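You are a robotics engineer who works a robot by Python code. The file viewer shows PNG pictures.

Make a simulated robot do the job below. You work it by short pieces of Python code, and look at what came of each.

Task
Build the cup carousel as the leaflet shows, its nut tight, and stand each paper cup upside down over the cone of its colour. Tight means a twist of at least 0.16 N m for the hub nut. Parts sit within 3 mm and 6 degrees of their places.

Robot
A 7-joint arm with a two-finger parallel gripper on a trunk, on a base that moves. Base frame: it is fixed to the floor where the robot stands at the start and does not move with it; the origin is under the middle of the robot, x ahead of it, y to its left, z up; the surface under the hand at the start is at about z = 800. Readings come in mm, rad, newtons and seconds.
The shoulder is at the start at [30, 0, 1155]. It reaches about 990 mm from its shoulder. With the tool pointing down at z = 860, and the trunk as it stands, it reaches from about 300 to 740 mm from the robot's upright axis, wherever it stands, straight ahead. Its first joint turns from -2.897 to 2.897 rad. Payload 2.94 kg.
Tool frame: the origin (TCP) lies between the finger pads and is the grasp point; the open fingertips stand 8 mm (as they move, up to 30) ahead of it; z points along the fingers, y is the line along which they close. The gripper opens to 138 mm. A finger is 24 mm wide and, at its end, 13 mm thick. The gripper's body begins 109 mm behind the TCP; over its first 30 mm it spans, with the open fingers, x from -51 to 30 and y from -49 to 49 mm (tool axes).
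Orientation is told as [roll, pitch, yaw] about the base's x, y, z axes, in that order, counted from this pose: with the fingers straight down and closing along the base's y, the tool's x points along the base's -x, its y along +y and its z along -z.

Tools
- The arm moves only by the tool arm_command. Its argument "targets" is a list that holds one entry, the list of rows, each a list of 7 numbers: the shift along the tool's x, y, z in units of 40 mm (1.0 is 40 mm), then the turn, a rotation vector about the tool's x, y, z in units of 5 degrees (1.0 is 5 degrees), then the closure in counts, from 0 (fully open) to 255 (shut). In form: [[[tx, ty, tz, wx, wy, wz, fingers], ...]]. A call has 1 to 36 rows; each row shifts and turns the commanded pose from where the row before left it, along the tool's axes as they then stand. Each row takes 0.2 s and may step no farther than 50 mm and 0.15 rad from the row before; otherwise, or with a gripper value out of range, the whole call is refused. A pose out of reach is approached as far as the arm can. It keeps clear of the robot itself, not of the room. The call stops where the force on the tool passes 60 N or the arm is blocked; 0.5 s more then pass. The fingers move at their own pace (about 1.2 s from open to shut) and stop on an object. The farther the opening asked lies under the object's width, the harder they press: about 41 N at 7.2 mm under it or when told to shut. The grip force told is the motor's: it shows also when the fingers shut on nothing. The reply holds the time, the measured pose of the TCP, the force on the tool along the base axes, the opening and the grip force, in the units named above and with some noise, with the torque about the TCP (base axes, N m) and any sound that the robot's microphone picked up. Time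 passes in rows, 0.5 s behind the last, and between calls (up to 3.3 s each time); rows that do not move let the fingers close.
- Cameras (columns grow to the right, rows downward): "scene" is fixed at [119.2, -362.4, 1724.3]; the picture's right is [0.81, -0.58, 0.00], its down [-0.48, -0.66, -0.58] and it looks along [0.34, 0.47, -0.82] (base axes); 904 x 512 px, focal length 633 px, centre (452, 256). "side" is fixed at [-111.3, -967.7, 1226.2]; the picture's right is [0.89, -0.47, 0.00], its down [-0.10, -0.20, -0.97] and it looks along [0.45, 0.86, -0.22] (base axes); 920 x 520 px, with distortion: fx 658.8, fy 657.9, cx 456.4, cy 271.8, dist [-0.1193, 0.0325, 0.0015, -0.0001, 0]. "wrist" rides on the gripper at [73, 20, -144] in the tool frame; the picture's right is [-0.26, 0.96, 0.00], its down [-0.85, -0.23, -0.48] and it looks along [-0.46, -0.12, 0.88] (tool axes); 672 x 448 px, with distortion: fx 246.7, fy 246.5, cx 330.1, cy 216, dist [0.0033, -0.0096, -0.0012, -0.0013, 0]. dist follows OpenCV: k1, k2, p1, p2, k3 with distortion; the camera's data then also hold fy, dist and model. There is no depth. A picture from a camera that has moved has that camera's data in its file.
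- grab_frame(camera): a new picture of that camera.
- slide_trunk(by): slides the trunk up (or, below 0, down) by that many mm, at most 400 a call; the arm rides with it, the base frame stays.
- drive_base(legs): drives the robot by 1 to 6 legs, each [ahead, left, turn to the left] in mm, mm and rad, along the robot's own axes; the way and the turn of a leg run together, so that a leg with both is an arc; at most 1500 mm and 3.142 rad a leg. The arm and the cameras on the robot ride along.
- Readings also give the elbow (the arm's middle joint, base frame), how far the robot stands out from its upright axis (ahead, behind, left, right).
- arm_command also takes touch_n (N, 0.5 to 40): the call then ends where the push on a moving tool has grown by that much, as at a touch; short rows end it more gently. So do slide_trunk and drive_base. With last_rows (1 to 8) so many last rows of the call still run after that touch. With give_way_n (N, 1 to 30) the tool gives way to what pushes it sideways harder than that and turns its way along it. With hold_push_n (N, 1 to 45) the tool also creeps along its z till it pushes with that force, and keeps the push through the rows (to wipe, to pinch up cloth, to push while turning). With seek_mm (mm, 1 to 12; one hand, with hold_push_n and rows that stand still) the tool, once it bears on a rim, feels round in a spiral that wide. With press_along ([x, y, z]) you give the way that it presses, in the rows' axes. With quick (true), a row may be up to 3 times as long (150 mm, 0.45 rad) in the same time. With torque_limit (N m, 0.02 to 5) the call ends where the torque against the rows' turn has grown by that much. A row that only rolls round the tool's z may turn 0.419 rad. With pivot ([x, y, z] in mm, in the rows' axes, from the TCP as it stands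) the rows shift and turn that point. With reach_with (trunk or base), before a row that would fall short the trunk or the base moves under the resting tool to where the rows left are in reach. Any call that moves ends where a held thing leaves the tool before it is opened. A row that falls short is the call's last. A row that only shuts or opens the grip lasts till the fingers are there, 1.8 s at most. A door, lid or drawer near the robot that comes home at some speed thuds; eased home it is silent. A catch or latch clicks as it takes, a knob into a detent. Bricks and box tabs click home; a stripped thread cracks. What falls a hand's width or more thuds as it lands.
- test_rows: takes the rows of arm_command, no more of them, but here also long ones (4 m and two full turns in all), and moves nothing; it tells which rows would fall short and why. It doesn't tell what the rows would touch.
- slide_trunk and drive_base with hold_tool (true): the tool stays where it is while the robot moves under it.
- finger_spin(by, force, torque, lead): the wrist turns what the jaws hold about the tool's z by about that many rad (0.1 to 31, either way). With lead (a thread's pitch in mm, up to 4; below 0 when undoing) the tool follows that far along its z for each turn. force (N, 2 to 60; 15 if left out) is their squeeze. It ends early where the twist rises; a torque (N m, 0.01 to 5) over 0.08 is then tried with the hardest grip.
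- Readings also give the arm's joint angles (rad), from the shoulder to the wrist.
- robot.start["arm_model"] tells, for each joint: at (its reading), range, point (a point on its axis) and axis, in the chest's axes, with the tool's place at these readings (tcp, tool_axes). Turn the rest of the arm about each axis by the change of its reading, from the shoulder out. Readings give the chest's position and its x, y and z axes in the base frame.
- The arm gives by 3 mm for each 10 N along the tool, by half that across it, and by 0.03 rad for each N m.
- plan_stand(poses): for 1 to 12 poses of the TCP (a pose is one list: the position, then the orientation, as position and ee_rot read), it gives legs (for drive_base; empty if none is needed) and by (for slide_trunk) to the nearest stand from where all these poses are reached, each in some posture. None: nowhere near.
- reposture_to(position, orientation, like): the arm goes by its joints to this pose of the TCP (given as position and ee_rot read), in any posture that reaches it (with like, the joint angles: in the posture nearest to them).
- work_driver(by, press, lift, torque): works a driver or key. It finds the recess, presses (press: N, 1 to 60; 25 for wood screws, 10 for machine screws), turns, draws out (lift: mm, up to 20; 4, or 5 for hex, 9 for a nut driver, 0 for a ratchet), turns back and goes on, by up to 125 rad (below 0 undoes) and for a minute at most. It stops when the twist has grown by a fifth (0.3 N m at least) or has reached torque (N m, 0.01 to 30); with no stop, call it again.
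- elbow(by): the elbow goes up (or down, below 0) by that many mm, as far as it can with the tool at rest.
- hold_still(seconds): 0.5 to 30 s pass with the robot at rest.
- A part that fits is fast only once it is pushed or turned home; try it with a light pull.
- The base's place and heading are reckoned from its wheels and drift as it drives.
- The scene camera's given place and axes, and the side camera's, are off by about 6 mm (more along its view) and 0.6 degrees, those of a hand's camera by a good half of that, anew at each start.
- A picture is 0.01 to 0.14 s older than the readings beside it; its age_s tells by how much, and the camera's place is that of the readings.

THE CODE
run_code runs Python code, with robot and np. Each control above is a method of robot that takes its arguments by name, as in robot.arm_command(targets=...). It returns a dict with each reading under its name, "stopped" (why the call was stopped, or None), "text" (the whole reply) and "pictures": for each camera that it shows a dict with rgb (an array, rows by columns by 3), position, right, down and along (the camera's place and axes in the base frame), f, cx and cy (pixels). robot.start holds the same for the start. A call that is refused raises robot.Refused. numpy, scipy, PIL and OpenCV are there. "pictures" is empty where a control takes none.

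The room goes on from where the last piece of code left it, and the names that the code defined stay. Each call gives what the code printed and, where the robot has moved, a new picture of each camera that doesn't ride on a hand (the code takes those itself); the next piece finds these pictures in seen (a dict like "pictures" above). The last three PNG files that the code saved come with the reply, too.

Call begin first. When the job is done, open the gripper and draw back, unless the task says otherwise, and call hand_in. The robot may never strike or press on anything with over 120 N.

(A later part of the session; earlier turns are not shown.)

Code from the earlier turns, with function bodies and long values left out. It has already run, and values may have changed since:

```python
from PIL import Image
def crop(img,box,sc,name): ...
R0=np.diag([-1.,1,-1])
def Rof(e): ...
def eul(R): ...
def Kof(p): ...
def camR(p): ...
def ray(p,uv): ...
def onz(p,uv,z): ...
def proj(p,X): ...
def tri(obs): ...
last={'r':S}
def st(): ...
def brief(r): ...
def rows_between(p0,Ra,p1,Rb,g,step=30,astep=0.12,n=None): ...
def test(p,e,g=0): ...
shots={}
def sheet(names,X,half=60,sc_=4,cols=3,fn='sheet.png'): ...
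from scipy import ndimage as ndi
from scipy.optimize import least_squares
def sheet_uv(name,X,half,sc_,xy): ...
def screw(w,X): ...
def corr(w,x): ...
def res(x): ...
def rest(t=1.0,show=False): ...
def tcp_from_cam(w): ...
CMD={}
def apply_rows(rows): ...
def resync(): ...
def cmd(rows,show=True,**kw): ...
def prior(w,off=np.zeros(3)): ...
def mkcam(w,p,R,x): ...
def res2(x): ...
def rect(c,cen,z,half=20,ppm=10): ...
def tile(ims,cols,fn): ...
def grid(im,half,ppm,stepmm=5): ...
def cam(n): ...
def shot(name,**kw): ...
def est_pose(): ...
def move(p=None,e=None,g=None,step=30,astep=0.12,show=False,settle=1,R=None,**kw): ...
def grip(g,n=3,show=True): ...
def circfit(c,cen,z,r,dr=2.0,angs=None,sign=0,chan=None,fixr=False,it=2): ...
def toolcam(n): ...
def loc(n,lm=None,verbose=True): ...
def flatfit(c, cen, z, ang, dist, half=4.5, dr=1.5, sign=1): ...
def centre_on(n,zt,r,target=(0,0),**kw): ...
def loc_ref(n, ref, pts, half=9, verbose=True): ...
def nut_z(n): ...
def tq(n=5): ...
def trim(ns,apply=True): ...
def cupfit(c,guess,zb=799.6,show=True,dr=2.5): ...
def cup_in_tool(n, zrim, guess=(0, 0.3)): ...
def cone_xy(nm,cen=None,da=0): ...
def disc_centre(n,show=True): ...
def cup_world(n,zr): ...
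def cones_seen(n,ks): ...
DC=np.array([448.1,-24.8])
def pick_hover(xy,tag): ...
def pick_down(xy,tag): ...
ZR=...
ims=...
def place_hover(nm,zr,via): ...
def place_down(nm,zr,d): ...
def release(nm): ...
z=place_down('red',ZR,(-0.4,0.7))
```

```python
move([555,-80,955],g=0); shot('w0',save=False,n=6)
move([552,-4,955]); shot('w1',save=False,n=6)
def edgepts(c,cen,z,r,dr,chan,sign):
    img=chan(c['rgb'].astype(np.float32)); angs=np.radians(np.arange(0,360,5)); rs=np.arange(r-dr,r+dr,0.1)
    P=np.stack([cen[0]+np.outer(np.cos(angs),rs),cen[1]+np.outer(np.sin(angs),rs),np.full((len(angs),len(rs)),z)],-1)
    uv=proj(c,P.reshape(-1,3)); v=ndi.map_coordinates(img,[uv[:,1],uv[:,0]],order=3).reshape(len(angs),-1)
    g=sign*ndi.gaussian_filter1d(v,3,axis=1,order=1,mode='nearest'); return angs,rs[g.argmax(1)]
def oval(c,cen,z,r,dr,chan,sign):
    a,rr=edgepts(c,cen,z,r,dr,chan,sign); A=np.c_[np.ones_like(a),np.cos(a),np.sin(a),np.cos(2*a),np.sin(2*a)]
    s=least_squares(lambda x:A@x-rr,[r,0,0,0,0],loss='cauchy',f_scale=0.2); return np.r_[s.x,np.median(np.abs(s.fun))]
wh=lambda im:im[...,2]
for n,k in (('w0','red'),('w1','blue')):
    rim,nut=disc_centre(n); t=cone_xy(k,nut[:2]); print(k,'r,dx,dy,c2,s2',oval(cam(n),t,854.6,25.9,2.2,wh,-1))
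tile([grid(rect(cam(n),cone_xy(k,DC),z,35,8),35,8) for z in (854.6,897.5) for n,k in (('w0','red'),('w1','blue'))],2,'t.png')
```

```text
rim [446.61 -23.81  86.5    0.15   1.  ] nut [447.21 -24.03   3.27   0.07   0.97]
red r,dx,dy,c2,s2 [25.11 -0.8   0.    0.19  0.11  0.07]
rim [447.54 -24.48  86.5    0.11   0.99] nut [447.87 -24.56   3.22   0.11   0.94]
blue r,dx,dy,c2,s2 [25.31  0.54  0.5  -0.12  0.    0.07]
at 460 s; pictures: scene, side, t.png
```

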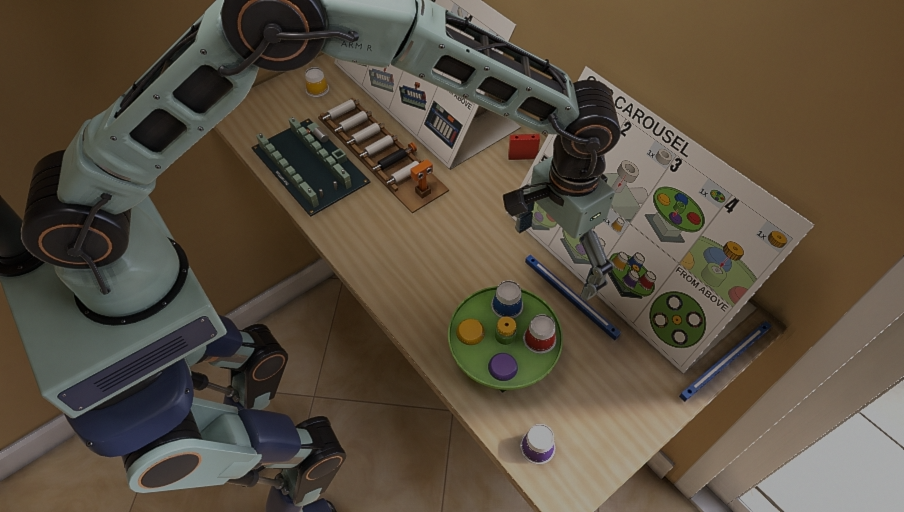

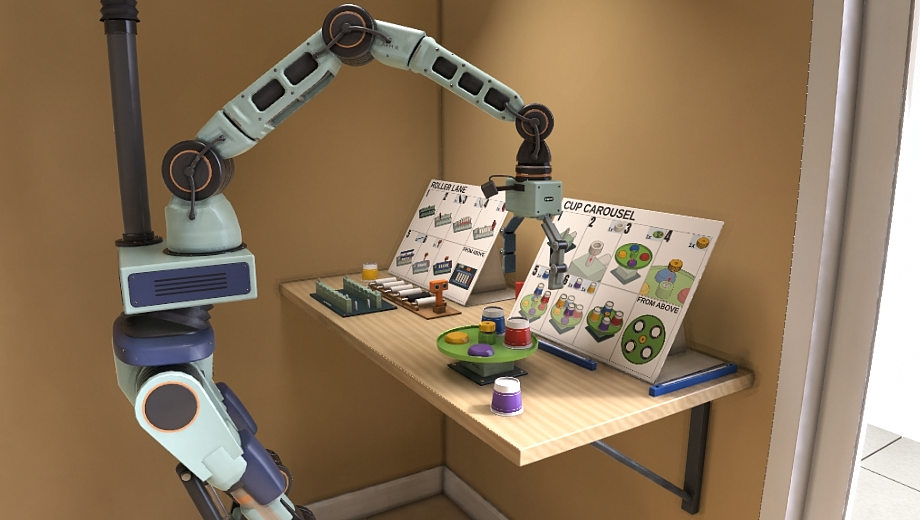

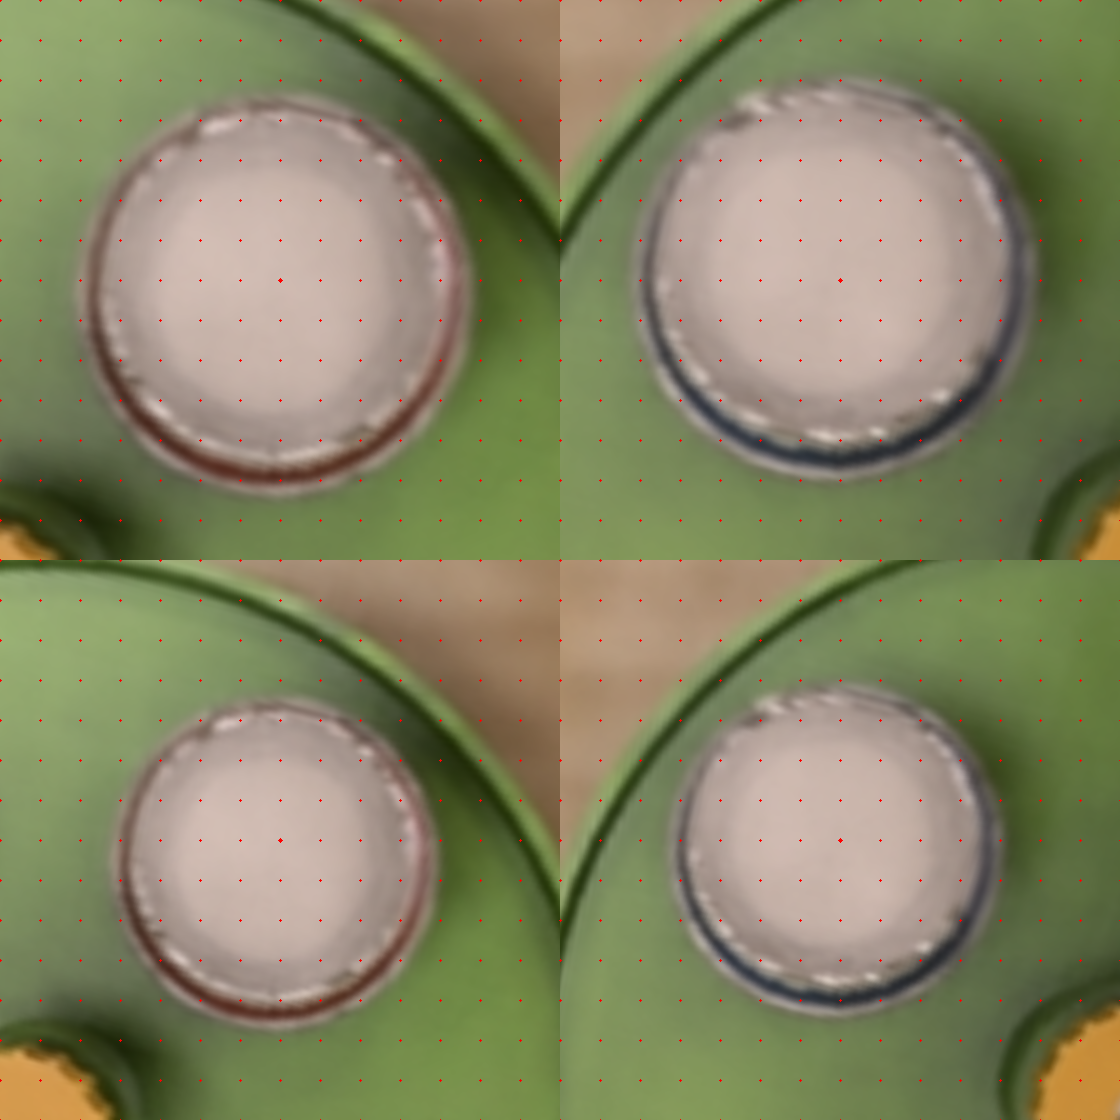

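```python
DC=np.array([447.8,-24.6])
P=onz(cam('redq'),(130+180/3,50+138/3),844); print(P)
top,rim,col=cupfit(cam('redq'),P)
def pick_down(xy,tag):
    move([xy[0],xy[1],875],g=150,step=8); r=move([xy[0],xy[1],861],step=5,touch_n=2.5,show=True)
    assert not r['stopped']
    shot(tag+'b',save=False,wait=0.7); p,R=prior(shots[tag+'b']); zr=799.6-p[2]; o=cup_in_tool(tag+'b',zr); print(p,o)
    assert np.hypot(o[0],o[1])<4 and o[3]<0.5
    move(CMD['p']+[o[0],o[1]-0.3,0])
    grip(172,show=False); r=grip(183,n=5)
    r=move(CMD['p']+[0,0,12],step=3,show=True)
    shot(tag+'c',sc_=4,box=(230,80,430,280),wait=1.5); print(cup_in_tool(tag+'c',zr)); brief(last['r']); return zr
move([520,-40,980])
rim=pick_hover(rim[:2],'pur')
if rim[3]<0.3 and abs(rim[2]-25.7)<0.8: ZR=pick_down(rim[:2],'pur')
```

```text
[ 389.58 -176.54  844.  ]
top [ 390.86 -178.06   17.79    0.16    1.  ] rim [ 391.31 -178.89   25.79    0.1     1.  ] col [ 391.26 -179.86   23.22    0.3     1.  ]
top [ 391.57 -178.51   17.11    0.18    1.  ] rim [ 392.   -178.07   25.91    0.05    0.98] col [ 391.21 -178.74   22.02    0.34    1.  ]
t 468.3 pos [393.2, -180.4, 862.2] rot [0.001, 0.004, 0.002] F [-0.2, 0.3, -0.1] T [-0.02, 0.02, 0.01] open 56.8 ff 0.1 stop None
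[ 392.59 -178.91  861.37] [ 0.18  1.39 25.9   0.09  1.  ]
t 471.9 pos [391.3, -179.0, 862.7] rot [0.001, 0.004, 0.002] F [0.6, -0.7, 0.5] T [0.0, -0.02, 0.0] open 39.7 ff 1.1 stop None
t 473.0 pos [392.6, -178.0, 873.6] rot [0.001, 0.004, 0.002] F [0.1, 0.5, -0.3] T [-0.03, 0.04, -0.01] open 39.7 ff 1.7 stop None
[ 0.38  0.24 25.9   0.11  0.96]
t 474.5 pos [392.6, -178.2, 873.6] rot [0.001, 0.004, 0.002] F [-1.1, -0.3, -0.3] T [0.03, -0.01, -0.01] open 39.7 ff 1.7 stop None
at 475 s; pictures: scene, side, pura.png, purc.png
```

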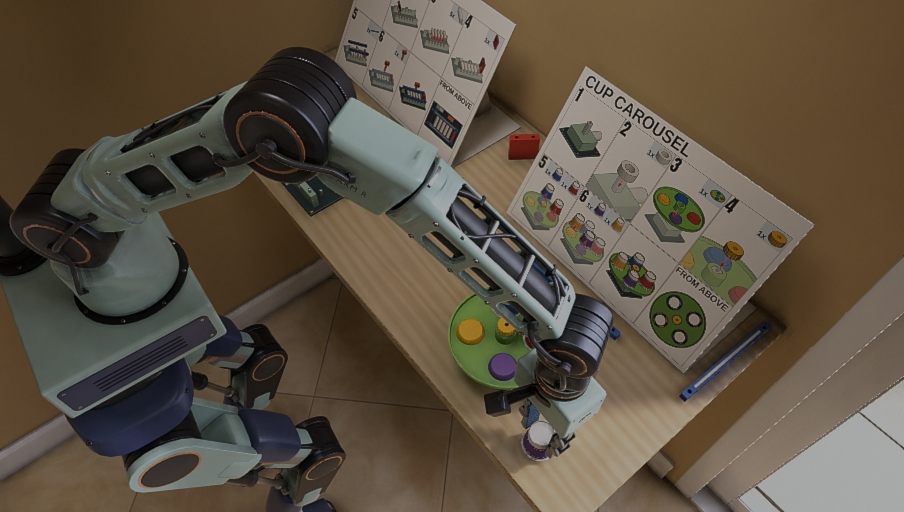

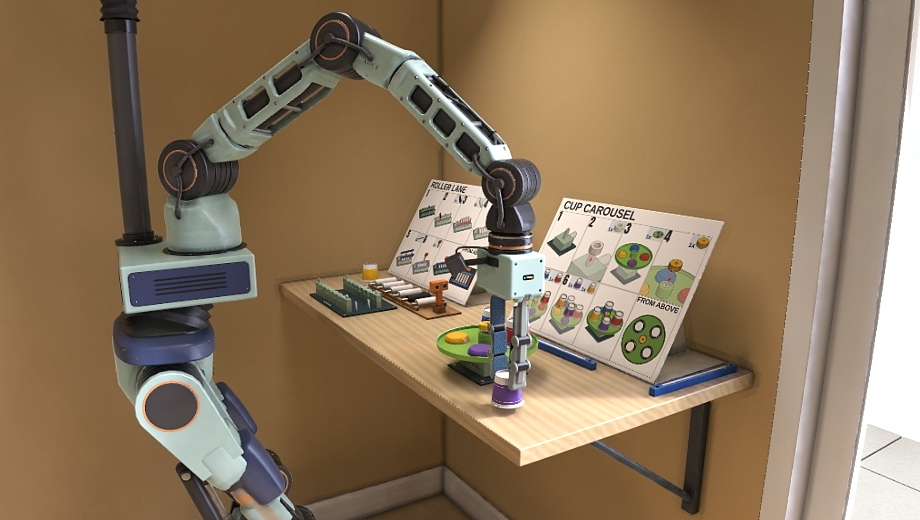

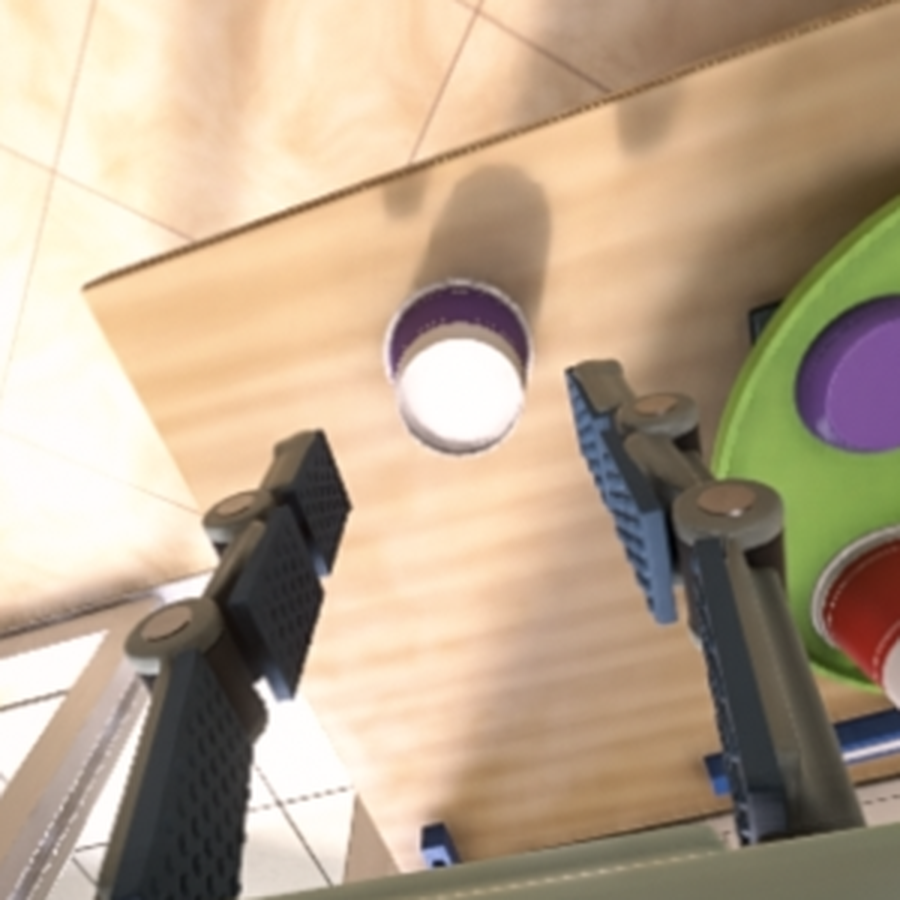

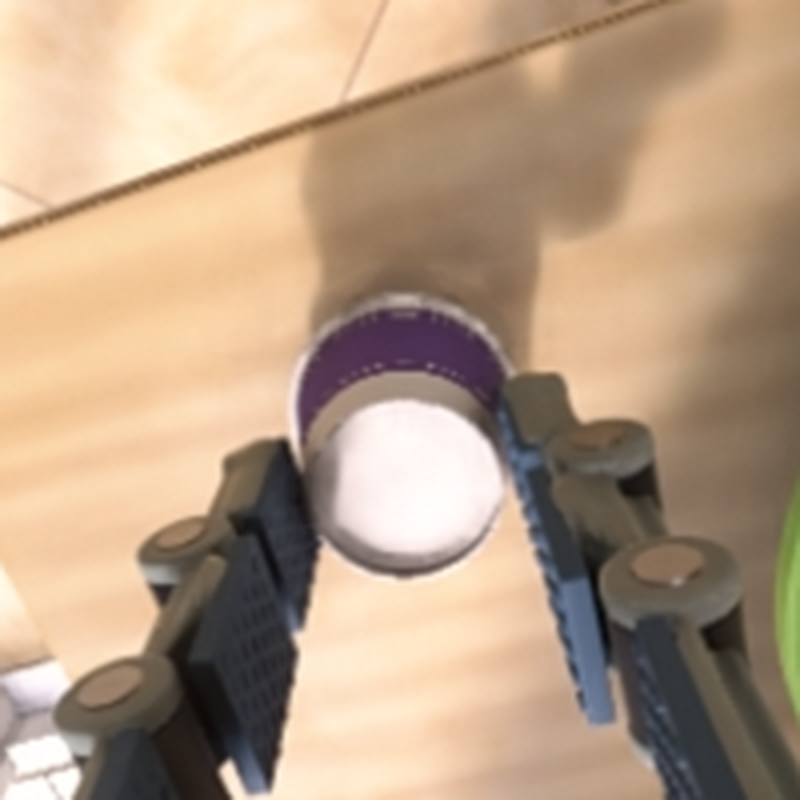

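```python
place_hover('purple',ZR,[])
```

```text
rim [447.28 -23.81  86.5    0.11   1.  ] nut [447.7  -24.54   2.08   0.33   0.87]
(array([412.34, -65.94, 868.86]), array([ 0.01,  0.36, 25.9 ,  0.17,  1.  ])) cone [411.71 -64.62]
t 481.9 pos [413.3, -67.3, 931.4] rot [-0.002, 0.003, 0.001] F [0.0, 0.1, 0.7] T [-0.01, -0.03, 0.0] open 39.7 ff 1.4 stop None
tool axis at rim [412.03 -66.   868.86]
at 482 s; pictures: scene, side, purplep.png
```

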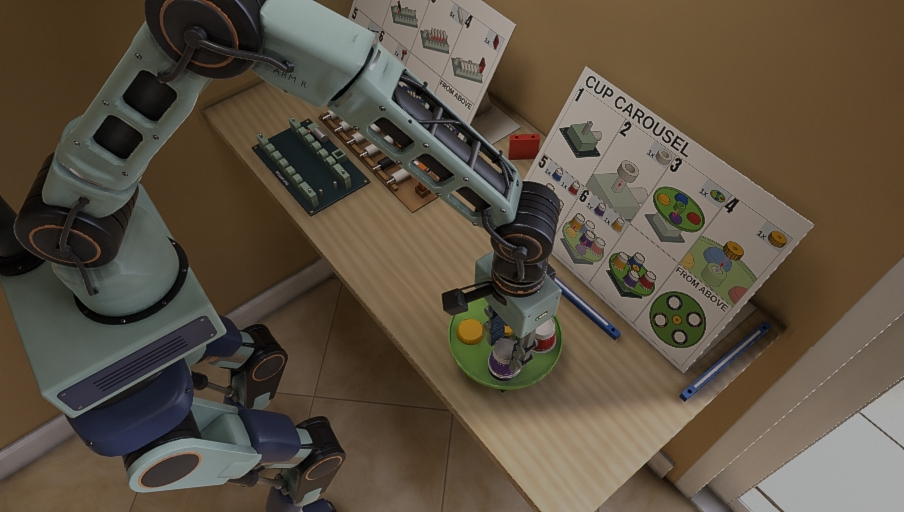

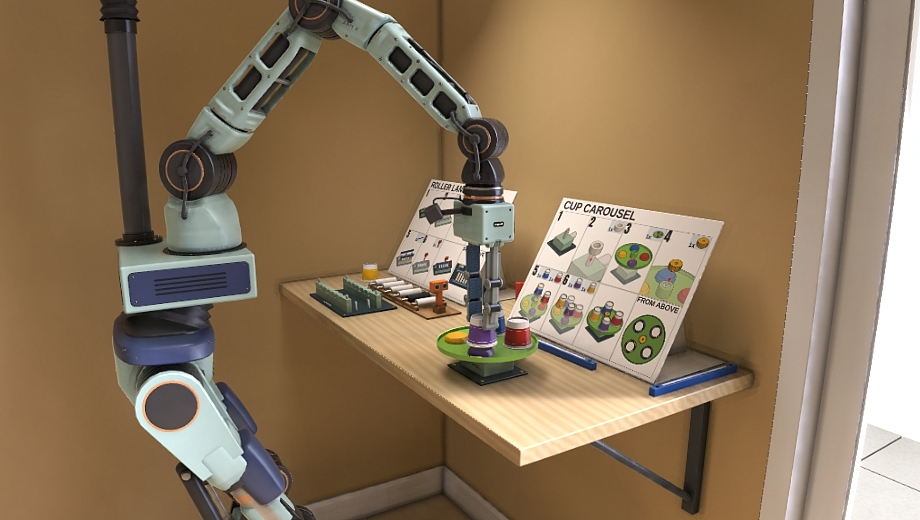

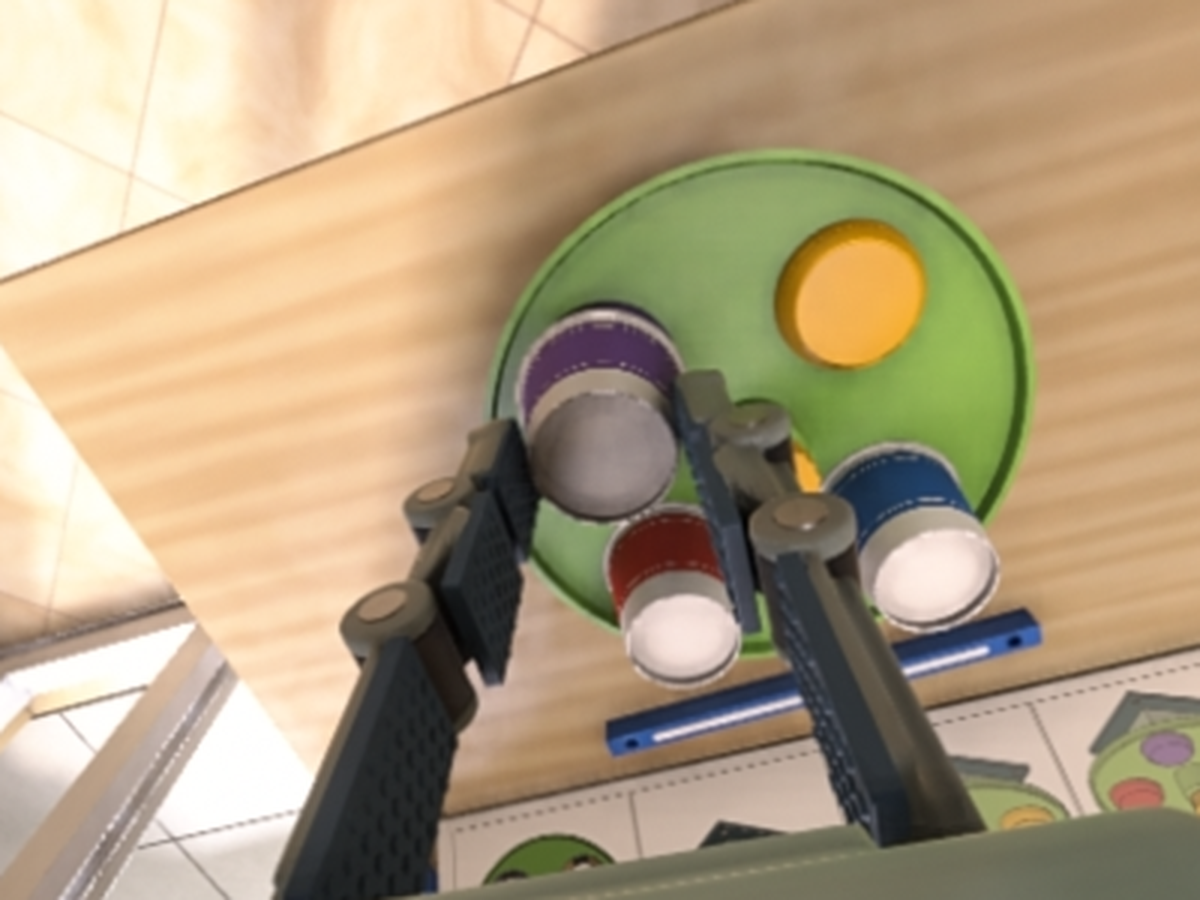

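```python
cones_seen('purplep',['yellow'])
def place_down(nm,zr,d):
    q=CMD['p']+[d[0],d[1],0]
    r=move([q[0],q[1],920],step=3,touch_n=2,show=True)
    shot(nm+'m',save=False,wait=0.7); rim,nut=disc_centre(nm+'m'); cw=cup_world(nm+'m',zr)[0]; print('cup',cw,'cone',cone_xy(nm,rim[:2]))
    if not r['stopped']: r=move([q[0],q[1],CMD['p'][2]-(cw[2]-852.7)],step=0.8,touch_n=1.5,show=True)
    rest(0.5); z=(est_pose()[0][2]+CMD['p'][2])/2+zr; print('rim z',z)
    return z
z=place_down('purple',ZR,(-0.7,1.3))
if z<855: release('purple')
```

```text
yellow [-1.25  0.43] 0.16040970355132783
t 483.1 pos [412.5, -66.5, 919.8] rot [-0.002, 0.003, 0.001] F [0.1, -0.3, 0.3] T [0.03, -0.02, -0.04] open 39.7 ff 1.4 stop None
rim [447.56 -24.27  86.5    0.19   1.  ] nut [447.91 -22.09   4.45   0.14   0.88]
cup [412.17 -65.29 858.33] cone [411.78 -64.72]
t 486.0 pos [410.8, -65.8, 915.6] rot [-0.002, 0.003, 0.001] F [0.1, 0.7, -0.1] T [-0.01, -0.01, 0.02] open 39.7 ff 1.3 stop None
rim z 852.8312863714646
t 487.5 pos [410.8, -65.8, 915.6] rot [-0.002, 0.003, 0.001] F [-0.3, -0.7, -0.2] T [0.05, -0.01, 0.0] open 51.4 ff 0.1 stop None
rim [447.48 -24.22  86.5    0.2    1.  ] nut [446.46 -24.59   1.34   0.19   1.  ]
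top [410.2  -64.75  17.59   0.11   1.  ] rim [410.8  -64.55  25.68   0.1    1.  ] col [412.05 -65.4   23.13   0.33   1.  ]
cone [411.19 -64.85]
at 490 s; pictures: scene, side, purpleq.png
```

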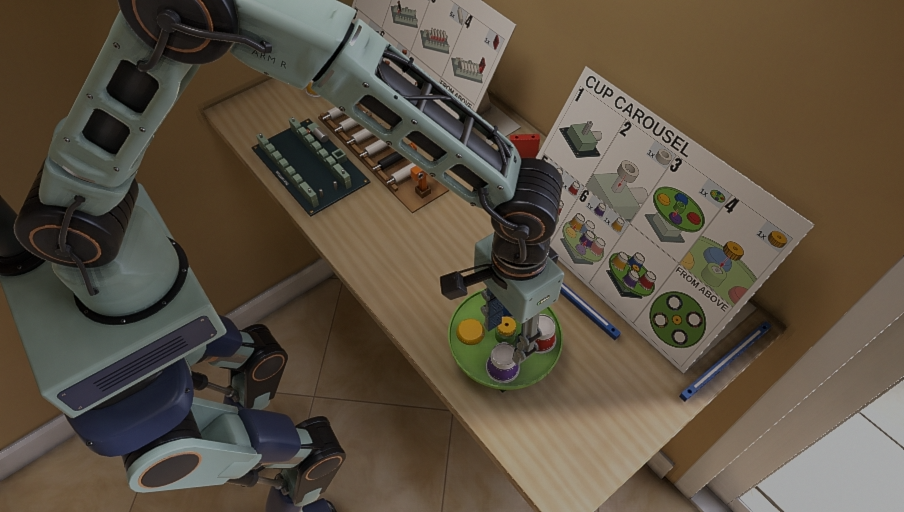

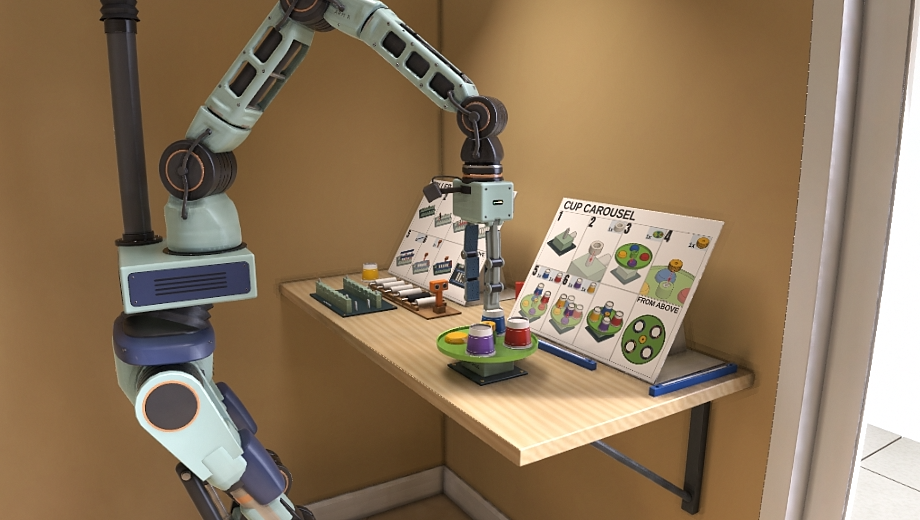

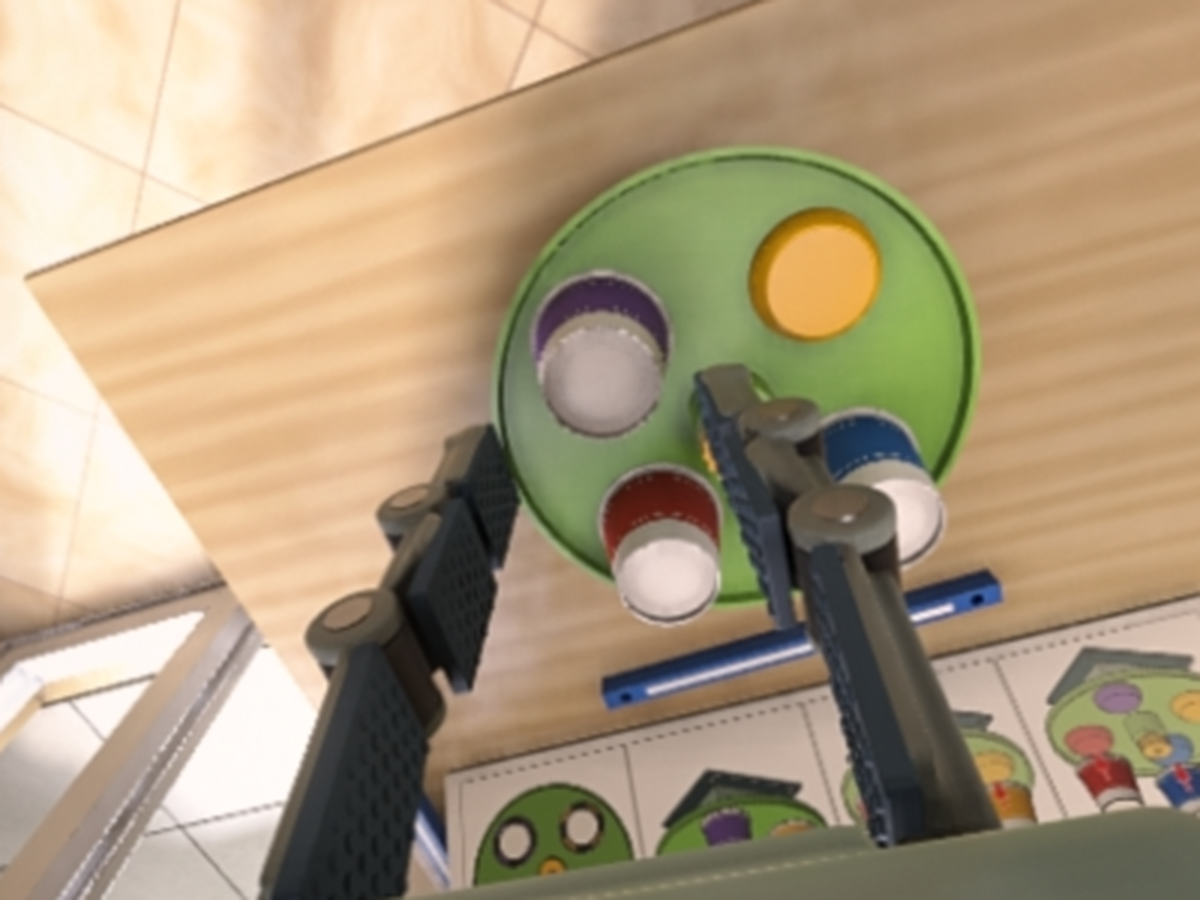

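```python
print([onz(cam('u4'),uv,800) for uv in [(427,29),(443,160),(423,280)]])
move([410,-50,985]); move([420,300,985]); move([450,620,975])
rim=pick_hover([509.3,717],'yel'); print(last['r']['text'])
```

```text
[array([276.78, 798.81, 800.  ]), array([406.44, 807.46, 800.  ]), array([588.  , 769.98, 800.  ])]
top [507.38 717.11  18.62   0.14   1.  ] rim [508.86 716.75  25.82   0.05   1.  ] col [509.01 716.73  23.17   0.12   1.  ]
t: 500.5
position: [509.3, 714.9, 901.0]
ee_rot: [-0.004, 0.003, 0.0]
wrist_force: [0.5, -0.5, 0.1]
mean force: [0.06, 0.21, 0.24]
ft_torque: [0.03, -0.01, 0.02]
opening: 62.2
finger_force: 0.0
joint angles: [-0.717, 1.023, 0.031, 1.051, -0.03, 1.073, 0.749]
elbow: [274.4, 497.1, 1312.9]
trunk travel left (down, up): [-373.0, 80.0]
robot x, y, heading: [-2.2, 279.8, 0.001]
stands out: [563.0, 283.0, 487.0, 283.0]
chest position: [-0.8, 282.5, 1154.2]
chest axes: [[1.0, 0.0014, 0.0], [-0.0014, 1.0, 0.0], [0.0, 0.0, 1.0]]
at 501 s; pictures: scene, side, yela.png
```

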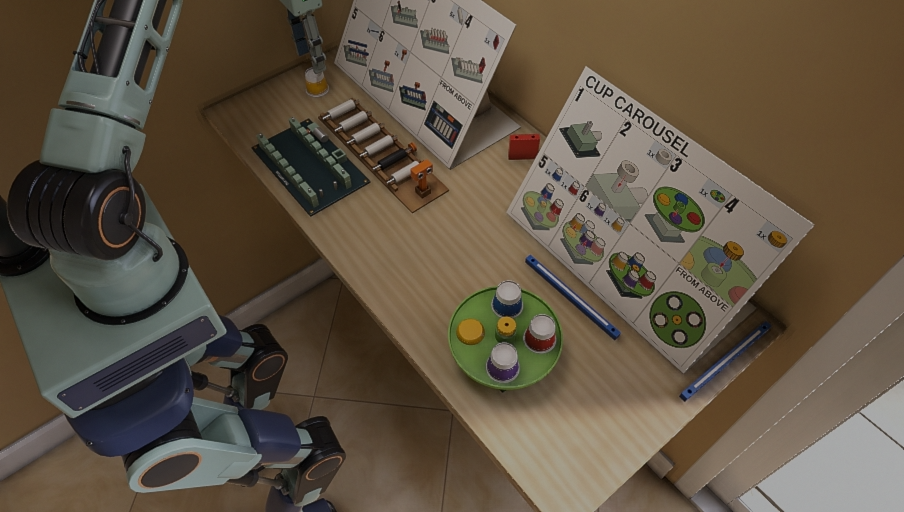

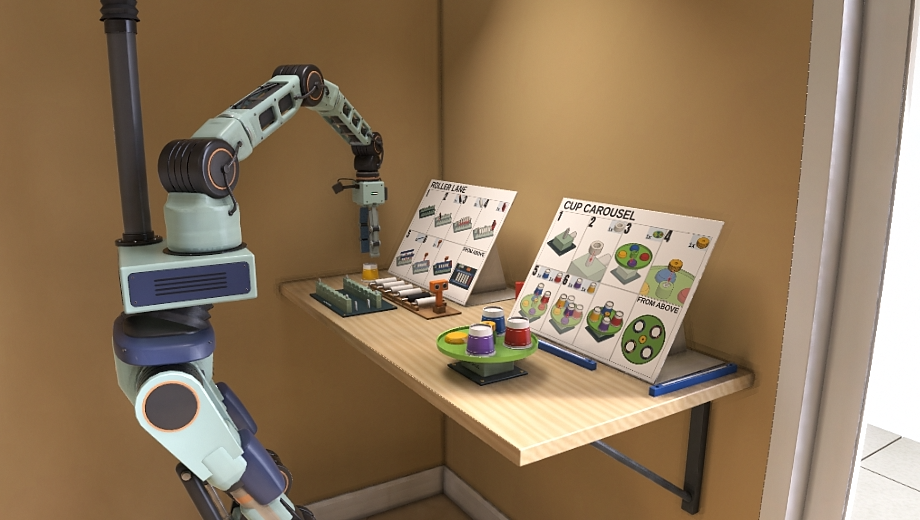

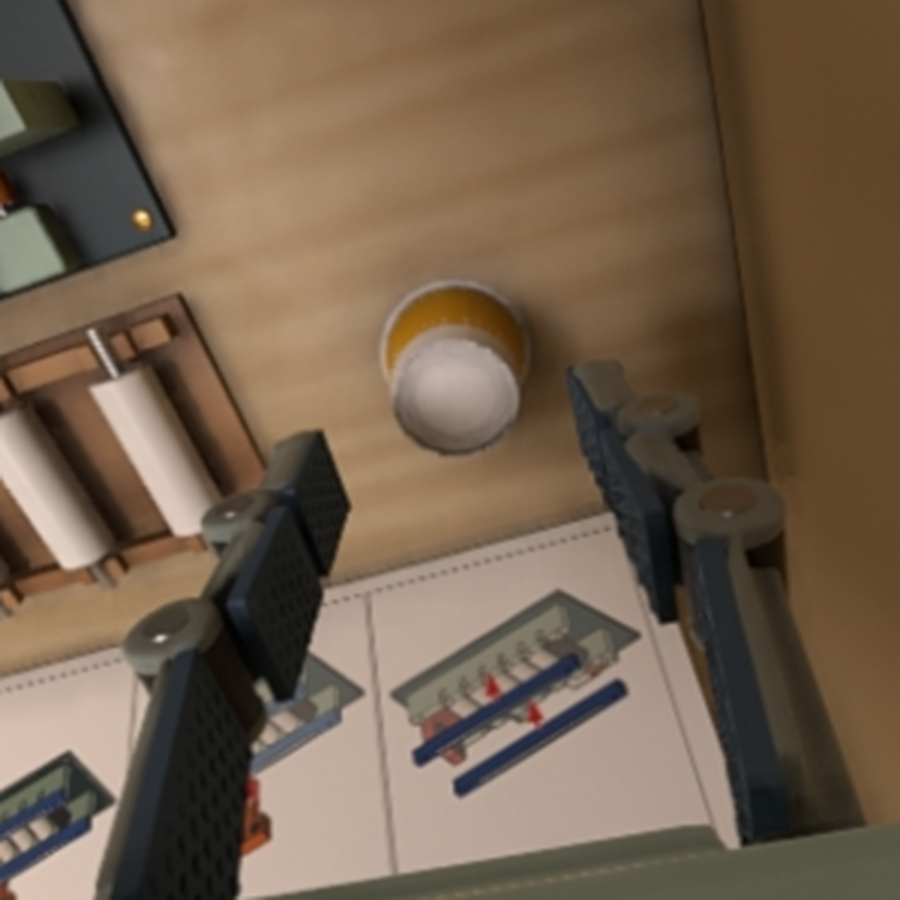

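```python
ZR=pick_down(rim[:2],'yel')
```

```text
t 502.6 pos [508.4, 715.8, 861.6] rot [-0.004, 0.003, 0.0] F [-0.2, -0.1, 0.0] T [0.02, -0.01, -0.02] open 56.4 ff 0.1 stop None
[508.45 716.6  861.55] [ 0.65  0.98 25.9   0.1   1.  ]
t 506.2 pos [509.1, 716.6, 862.9] rot [-0.004, 0.003, 0.0] F [0.4, -1.1, 0.4] T [0.02, -0.04, 0.01] open 38.9 ff 0.6 stop None
t 507.3 pos [508.5, 717.0, 875.7] rot [-0.002, 0.003, 0.0] F [-0.1, -0.5, 1.2] T [-0.01, 0.0, 0.0] open 38.9 ff 0.7 stop None
[-0.29  0.57 25.9   0.09  1.  ]
t 508.8 pos [508.4, 716.9, 875.4] rot [-0.004, 0.003, 0.0] F [-0.1, 0.6, 0.2] T [0.01, 0.02, 0.03] open 38.9 ff 0.2 stop None
at 509 s; pictures: scene, side, yelc.png
```

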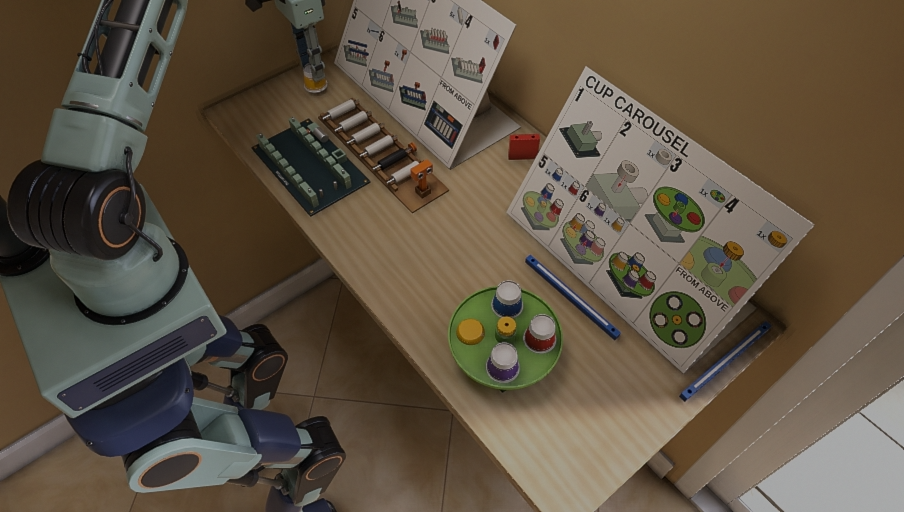

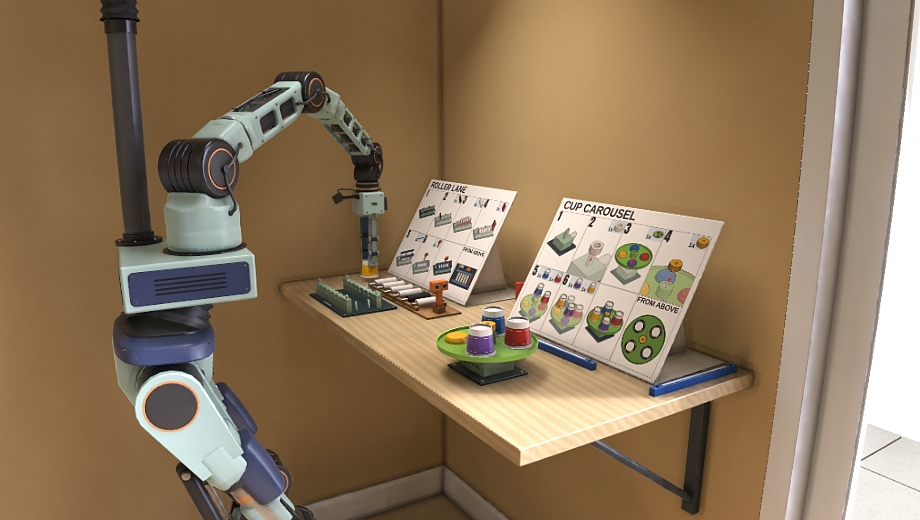

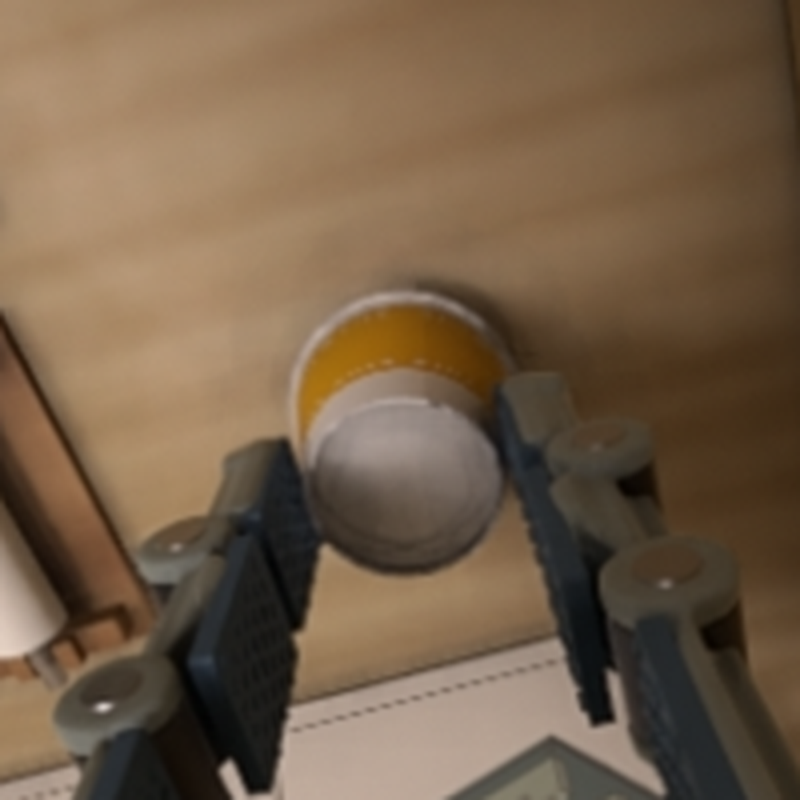

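```python
move(CMD['p']+[0,0,-12],step=2); grip(170,show=False)
move(CMD['p']+[0,0,-1.5],step=2)
shot('yelb',save=False,wait=0.7); p,R=prior(shots['yelb']); ZR=799.6-p[2]; print(p,cup_in_tool('yelb',ZR))
grip(183,n=5)
move(CMD['p']+[0,0,12],step=3,show=True)
shot('yelc',sc_=4,box=(230,80,430,280),wait=1.5); print(cup_in_tool('yelc',ZR)); print([rest(0.5)['finger_force'] for i in range(4)])
```

```text
[508.99 717.15 860.14] [-0.01  0.38 25.9   0.06  1.  ]
t 513.9 pos [508.9, 716.8, 860.2] rot [-0.004, 0.003, 0.001] F [-0.9, 0.9, -0.7] T [0.0, -0.01, -0.01] open 38.7 ff 1.5 stop None
t 515.1 pos [508.2, 716.7, 871.8] rot [-0.002, 0.003, 0.001] F [-0.6, -0.3, -0.9] T [0.0, 0.02, -0.02] open 38.7 ff 1.7 stop None
[-0.12  0.39 25.9   0.12  1.  ]
[1.7, 1.7, 2.0, 1.9]
at 519 s; pictures: scene, side, yelc.png
```

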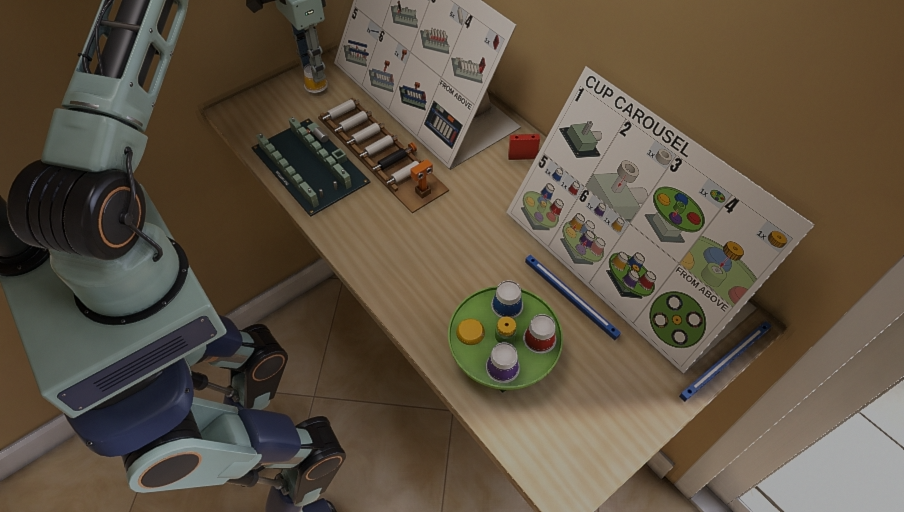

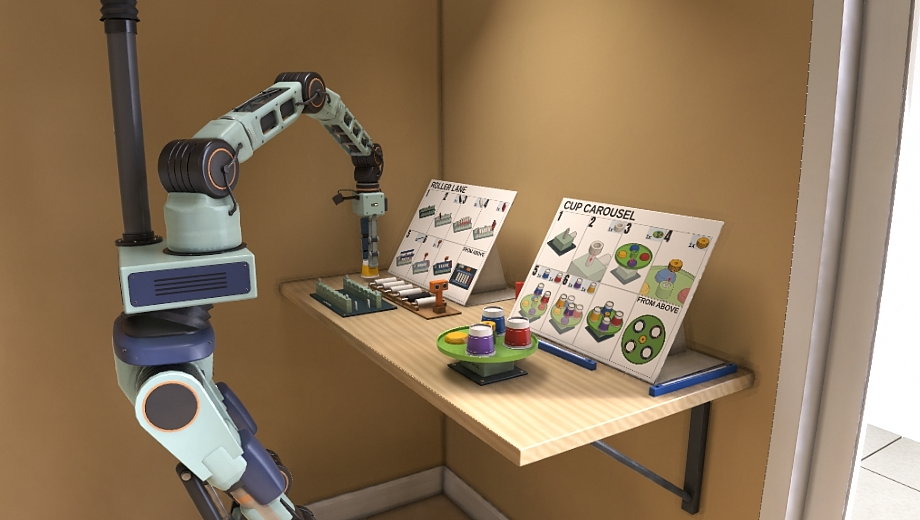

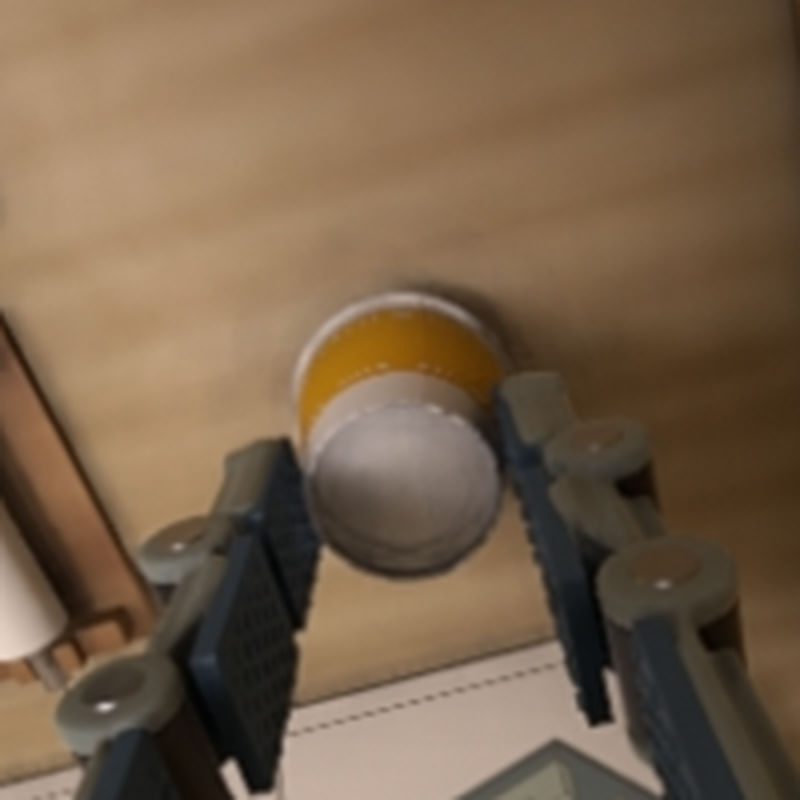

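```python
DC=np.array([447.6,-24.4])
place_hover('yellow',ZR,[(440,600),(410,250)])
```

```text
rim [446.87 -24.56  86.5    0.45   1.  ] nut [447.53 -24.74   2.9    0.09   0.6 ]
(array([406.23,  10.33, 870.79]), array([-0.21,  0.24, 25.9 ,  0.2 ,  1.  ])) cone [406.76  11.13]
t 532.8 pos [406.7, 9.8, 932.0] rot [-0.004, 0.003, 0.001] F [-0.5, -0.5, -0.3] T [-0.02, 0.01, -0.01] open 38.7 ff 1.9 stop None
tool axis at rim [406.13  10.39 870.79]
at 533 s; pictures: scene, side, yellowp.png
```

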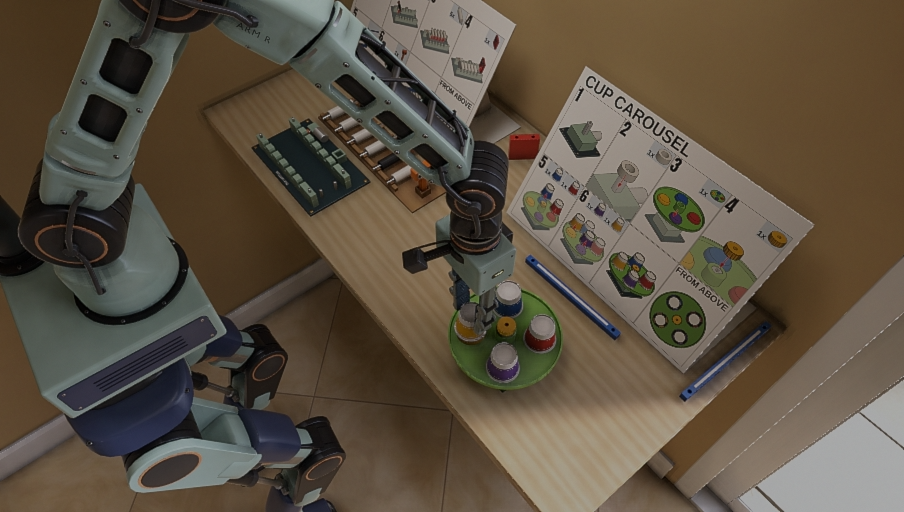

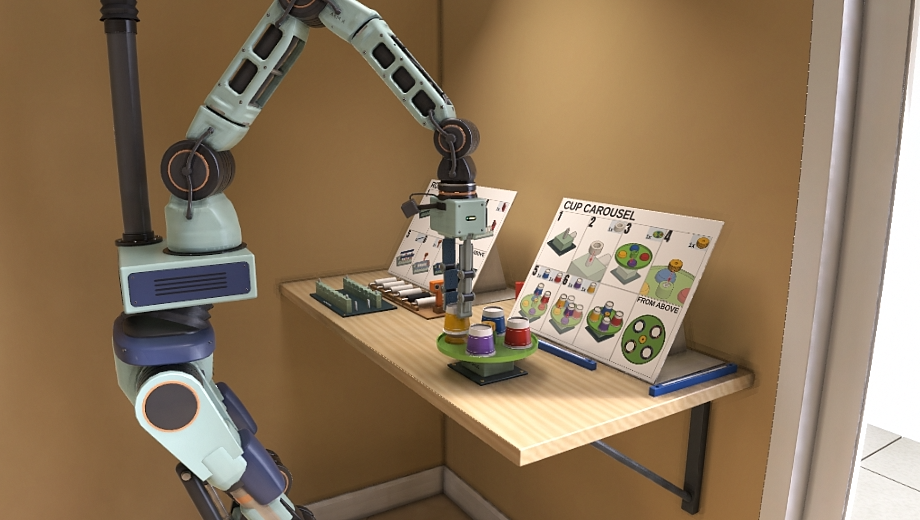

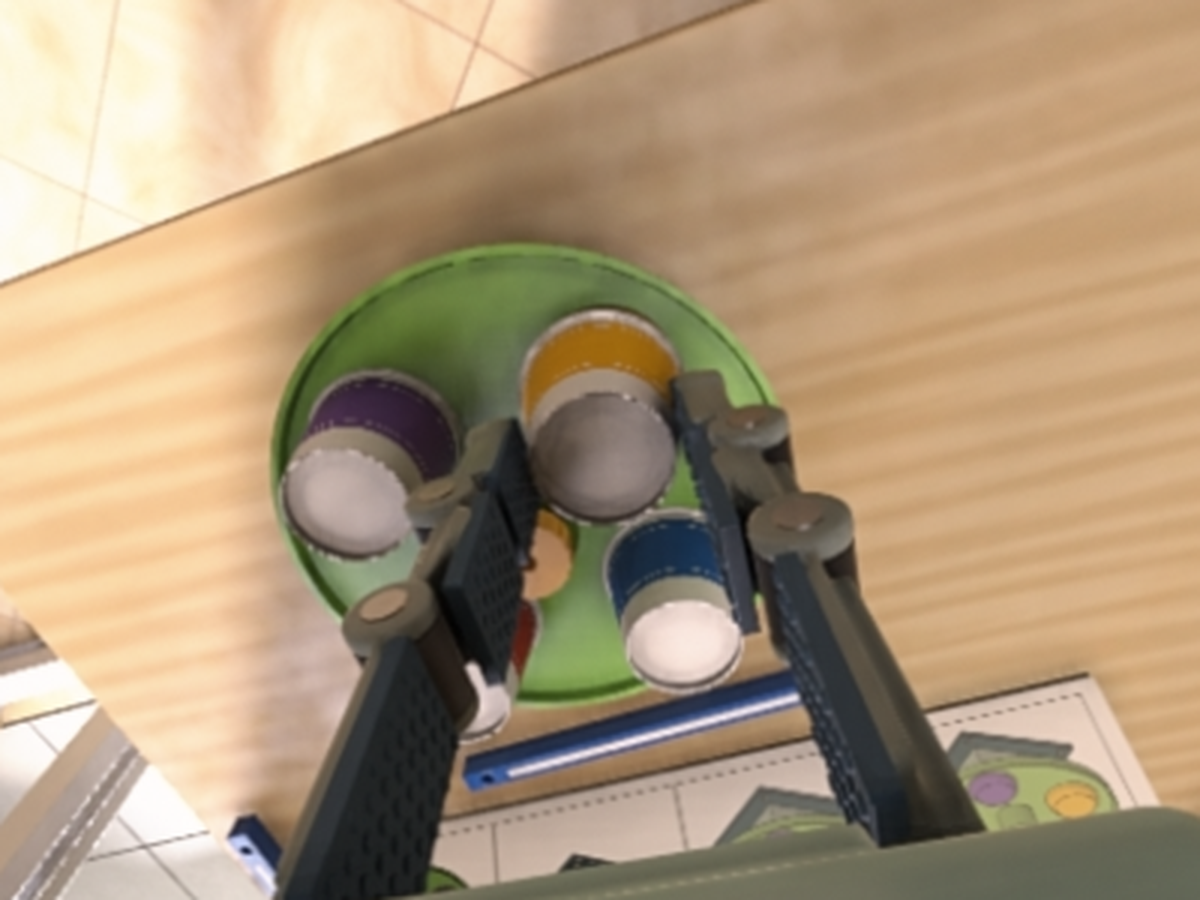

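```python
z=place_down('yellow',ZR,(0.4,0.8))
if z<855: release('yellow')
```

```text
t 534.1 pos [407.4, 11.2, 920.6] rot [-0.004, 0.005, 0.001] F [0.6, 0.8, -1.1] T [0.0, 0.02, 0.01] open 38.7 ff 2.1 stop None
rim [447.69 -24.19  86.5    0.2    1.  ] nut [447.8  -24.13   2.95   0.12   1.  ]
cup [407.3   11.7  859.97] cone [407.24  11.6 ]
t 537.1 pos [407.4, 10.5, 913.8] rot [-0.004, 0.003, 0.001] F [0.1, 0.4, 0.5] T [0.0, -0.01, -0.02] open 38.7 ff 2.3 stop None
rim z 852.90997196847
t 538.6 pos [407.4, 10.4, 913.9] rot [-0.004, 0.003, 0.001] F [-0.1, -0.1, -0.7] T [0.0, -0.01, 0.01] open 51.5 ff 0.0 stop None
rim [448.3  -23.92  86.5    0.21   1.  ] nut [448.51 -24.2    2.97   0.04   1.  ]
top [407.12  10.73  17.19   0.53   1.  ] rim [407.32  11.64  25.64   0.08   1.  ] col [407.22  11.66  23.02   0.13   1.  ]
cone [407.96  11.72]
at 541 s; pictures: scene, side, yellowq.png
```

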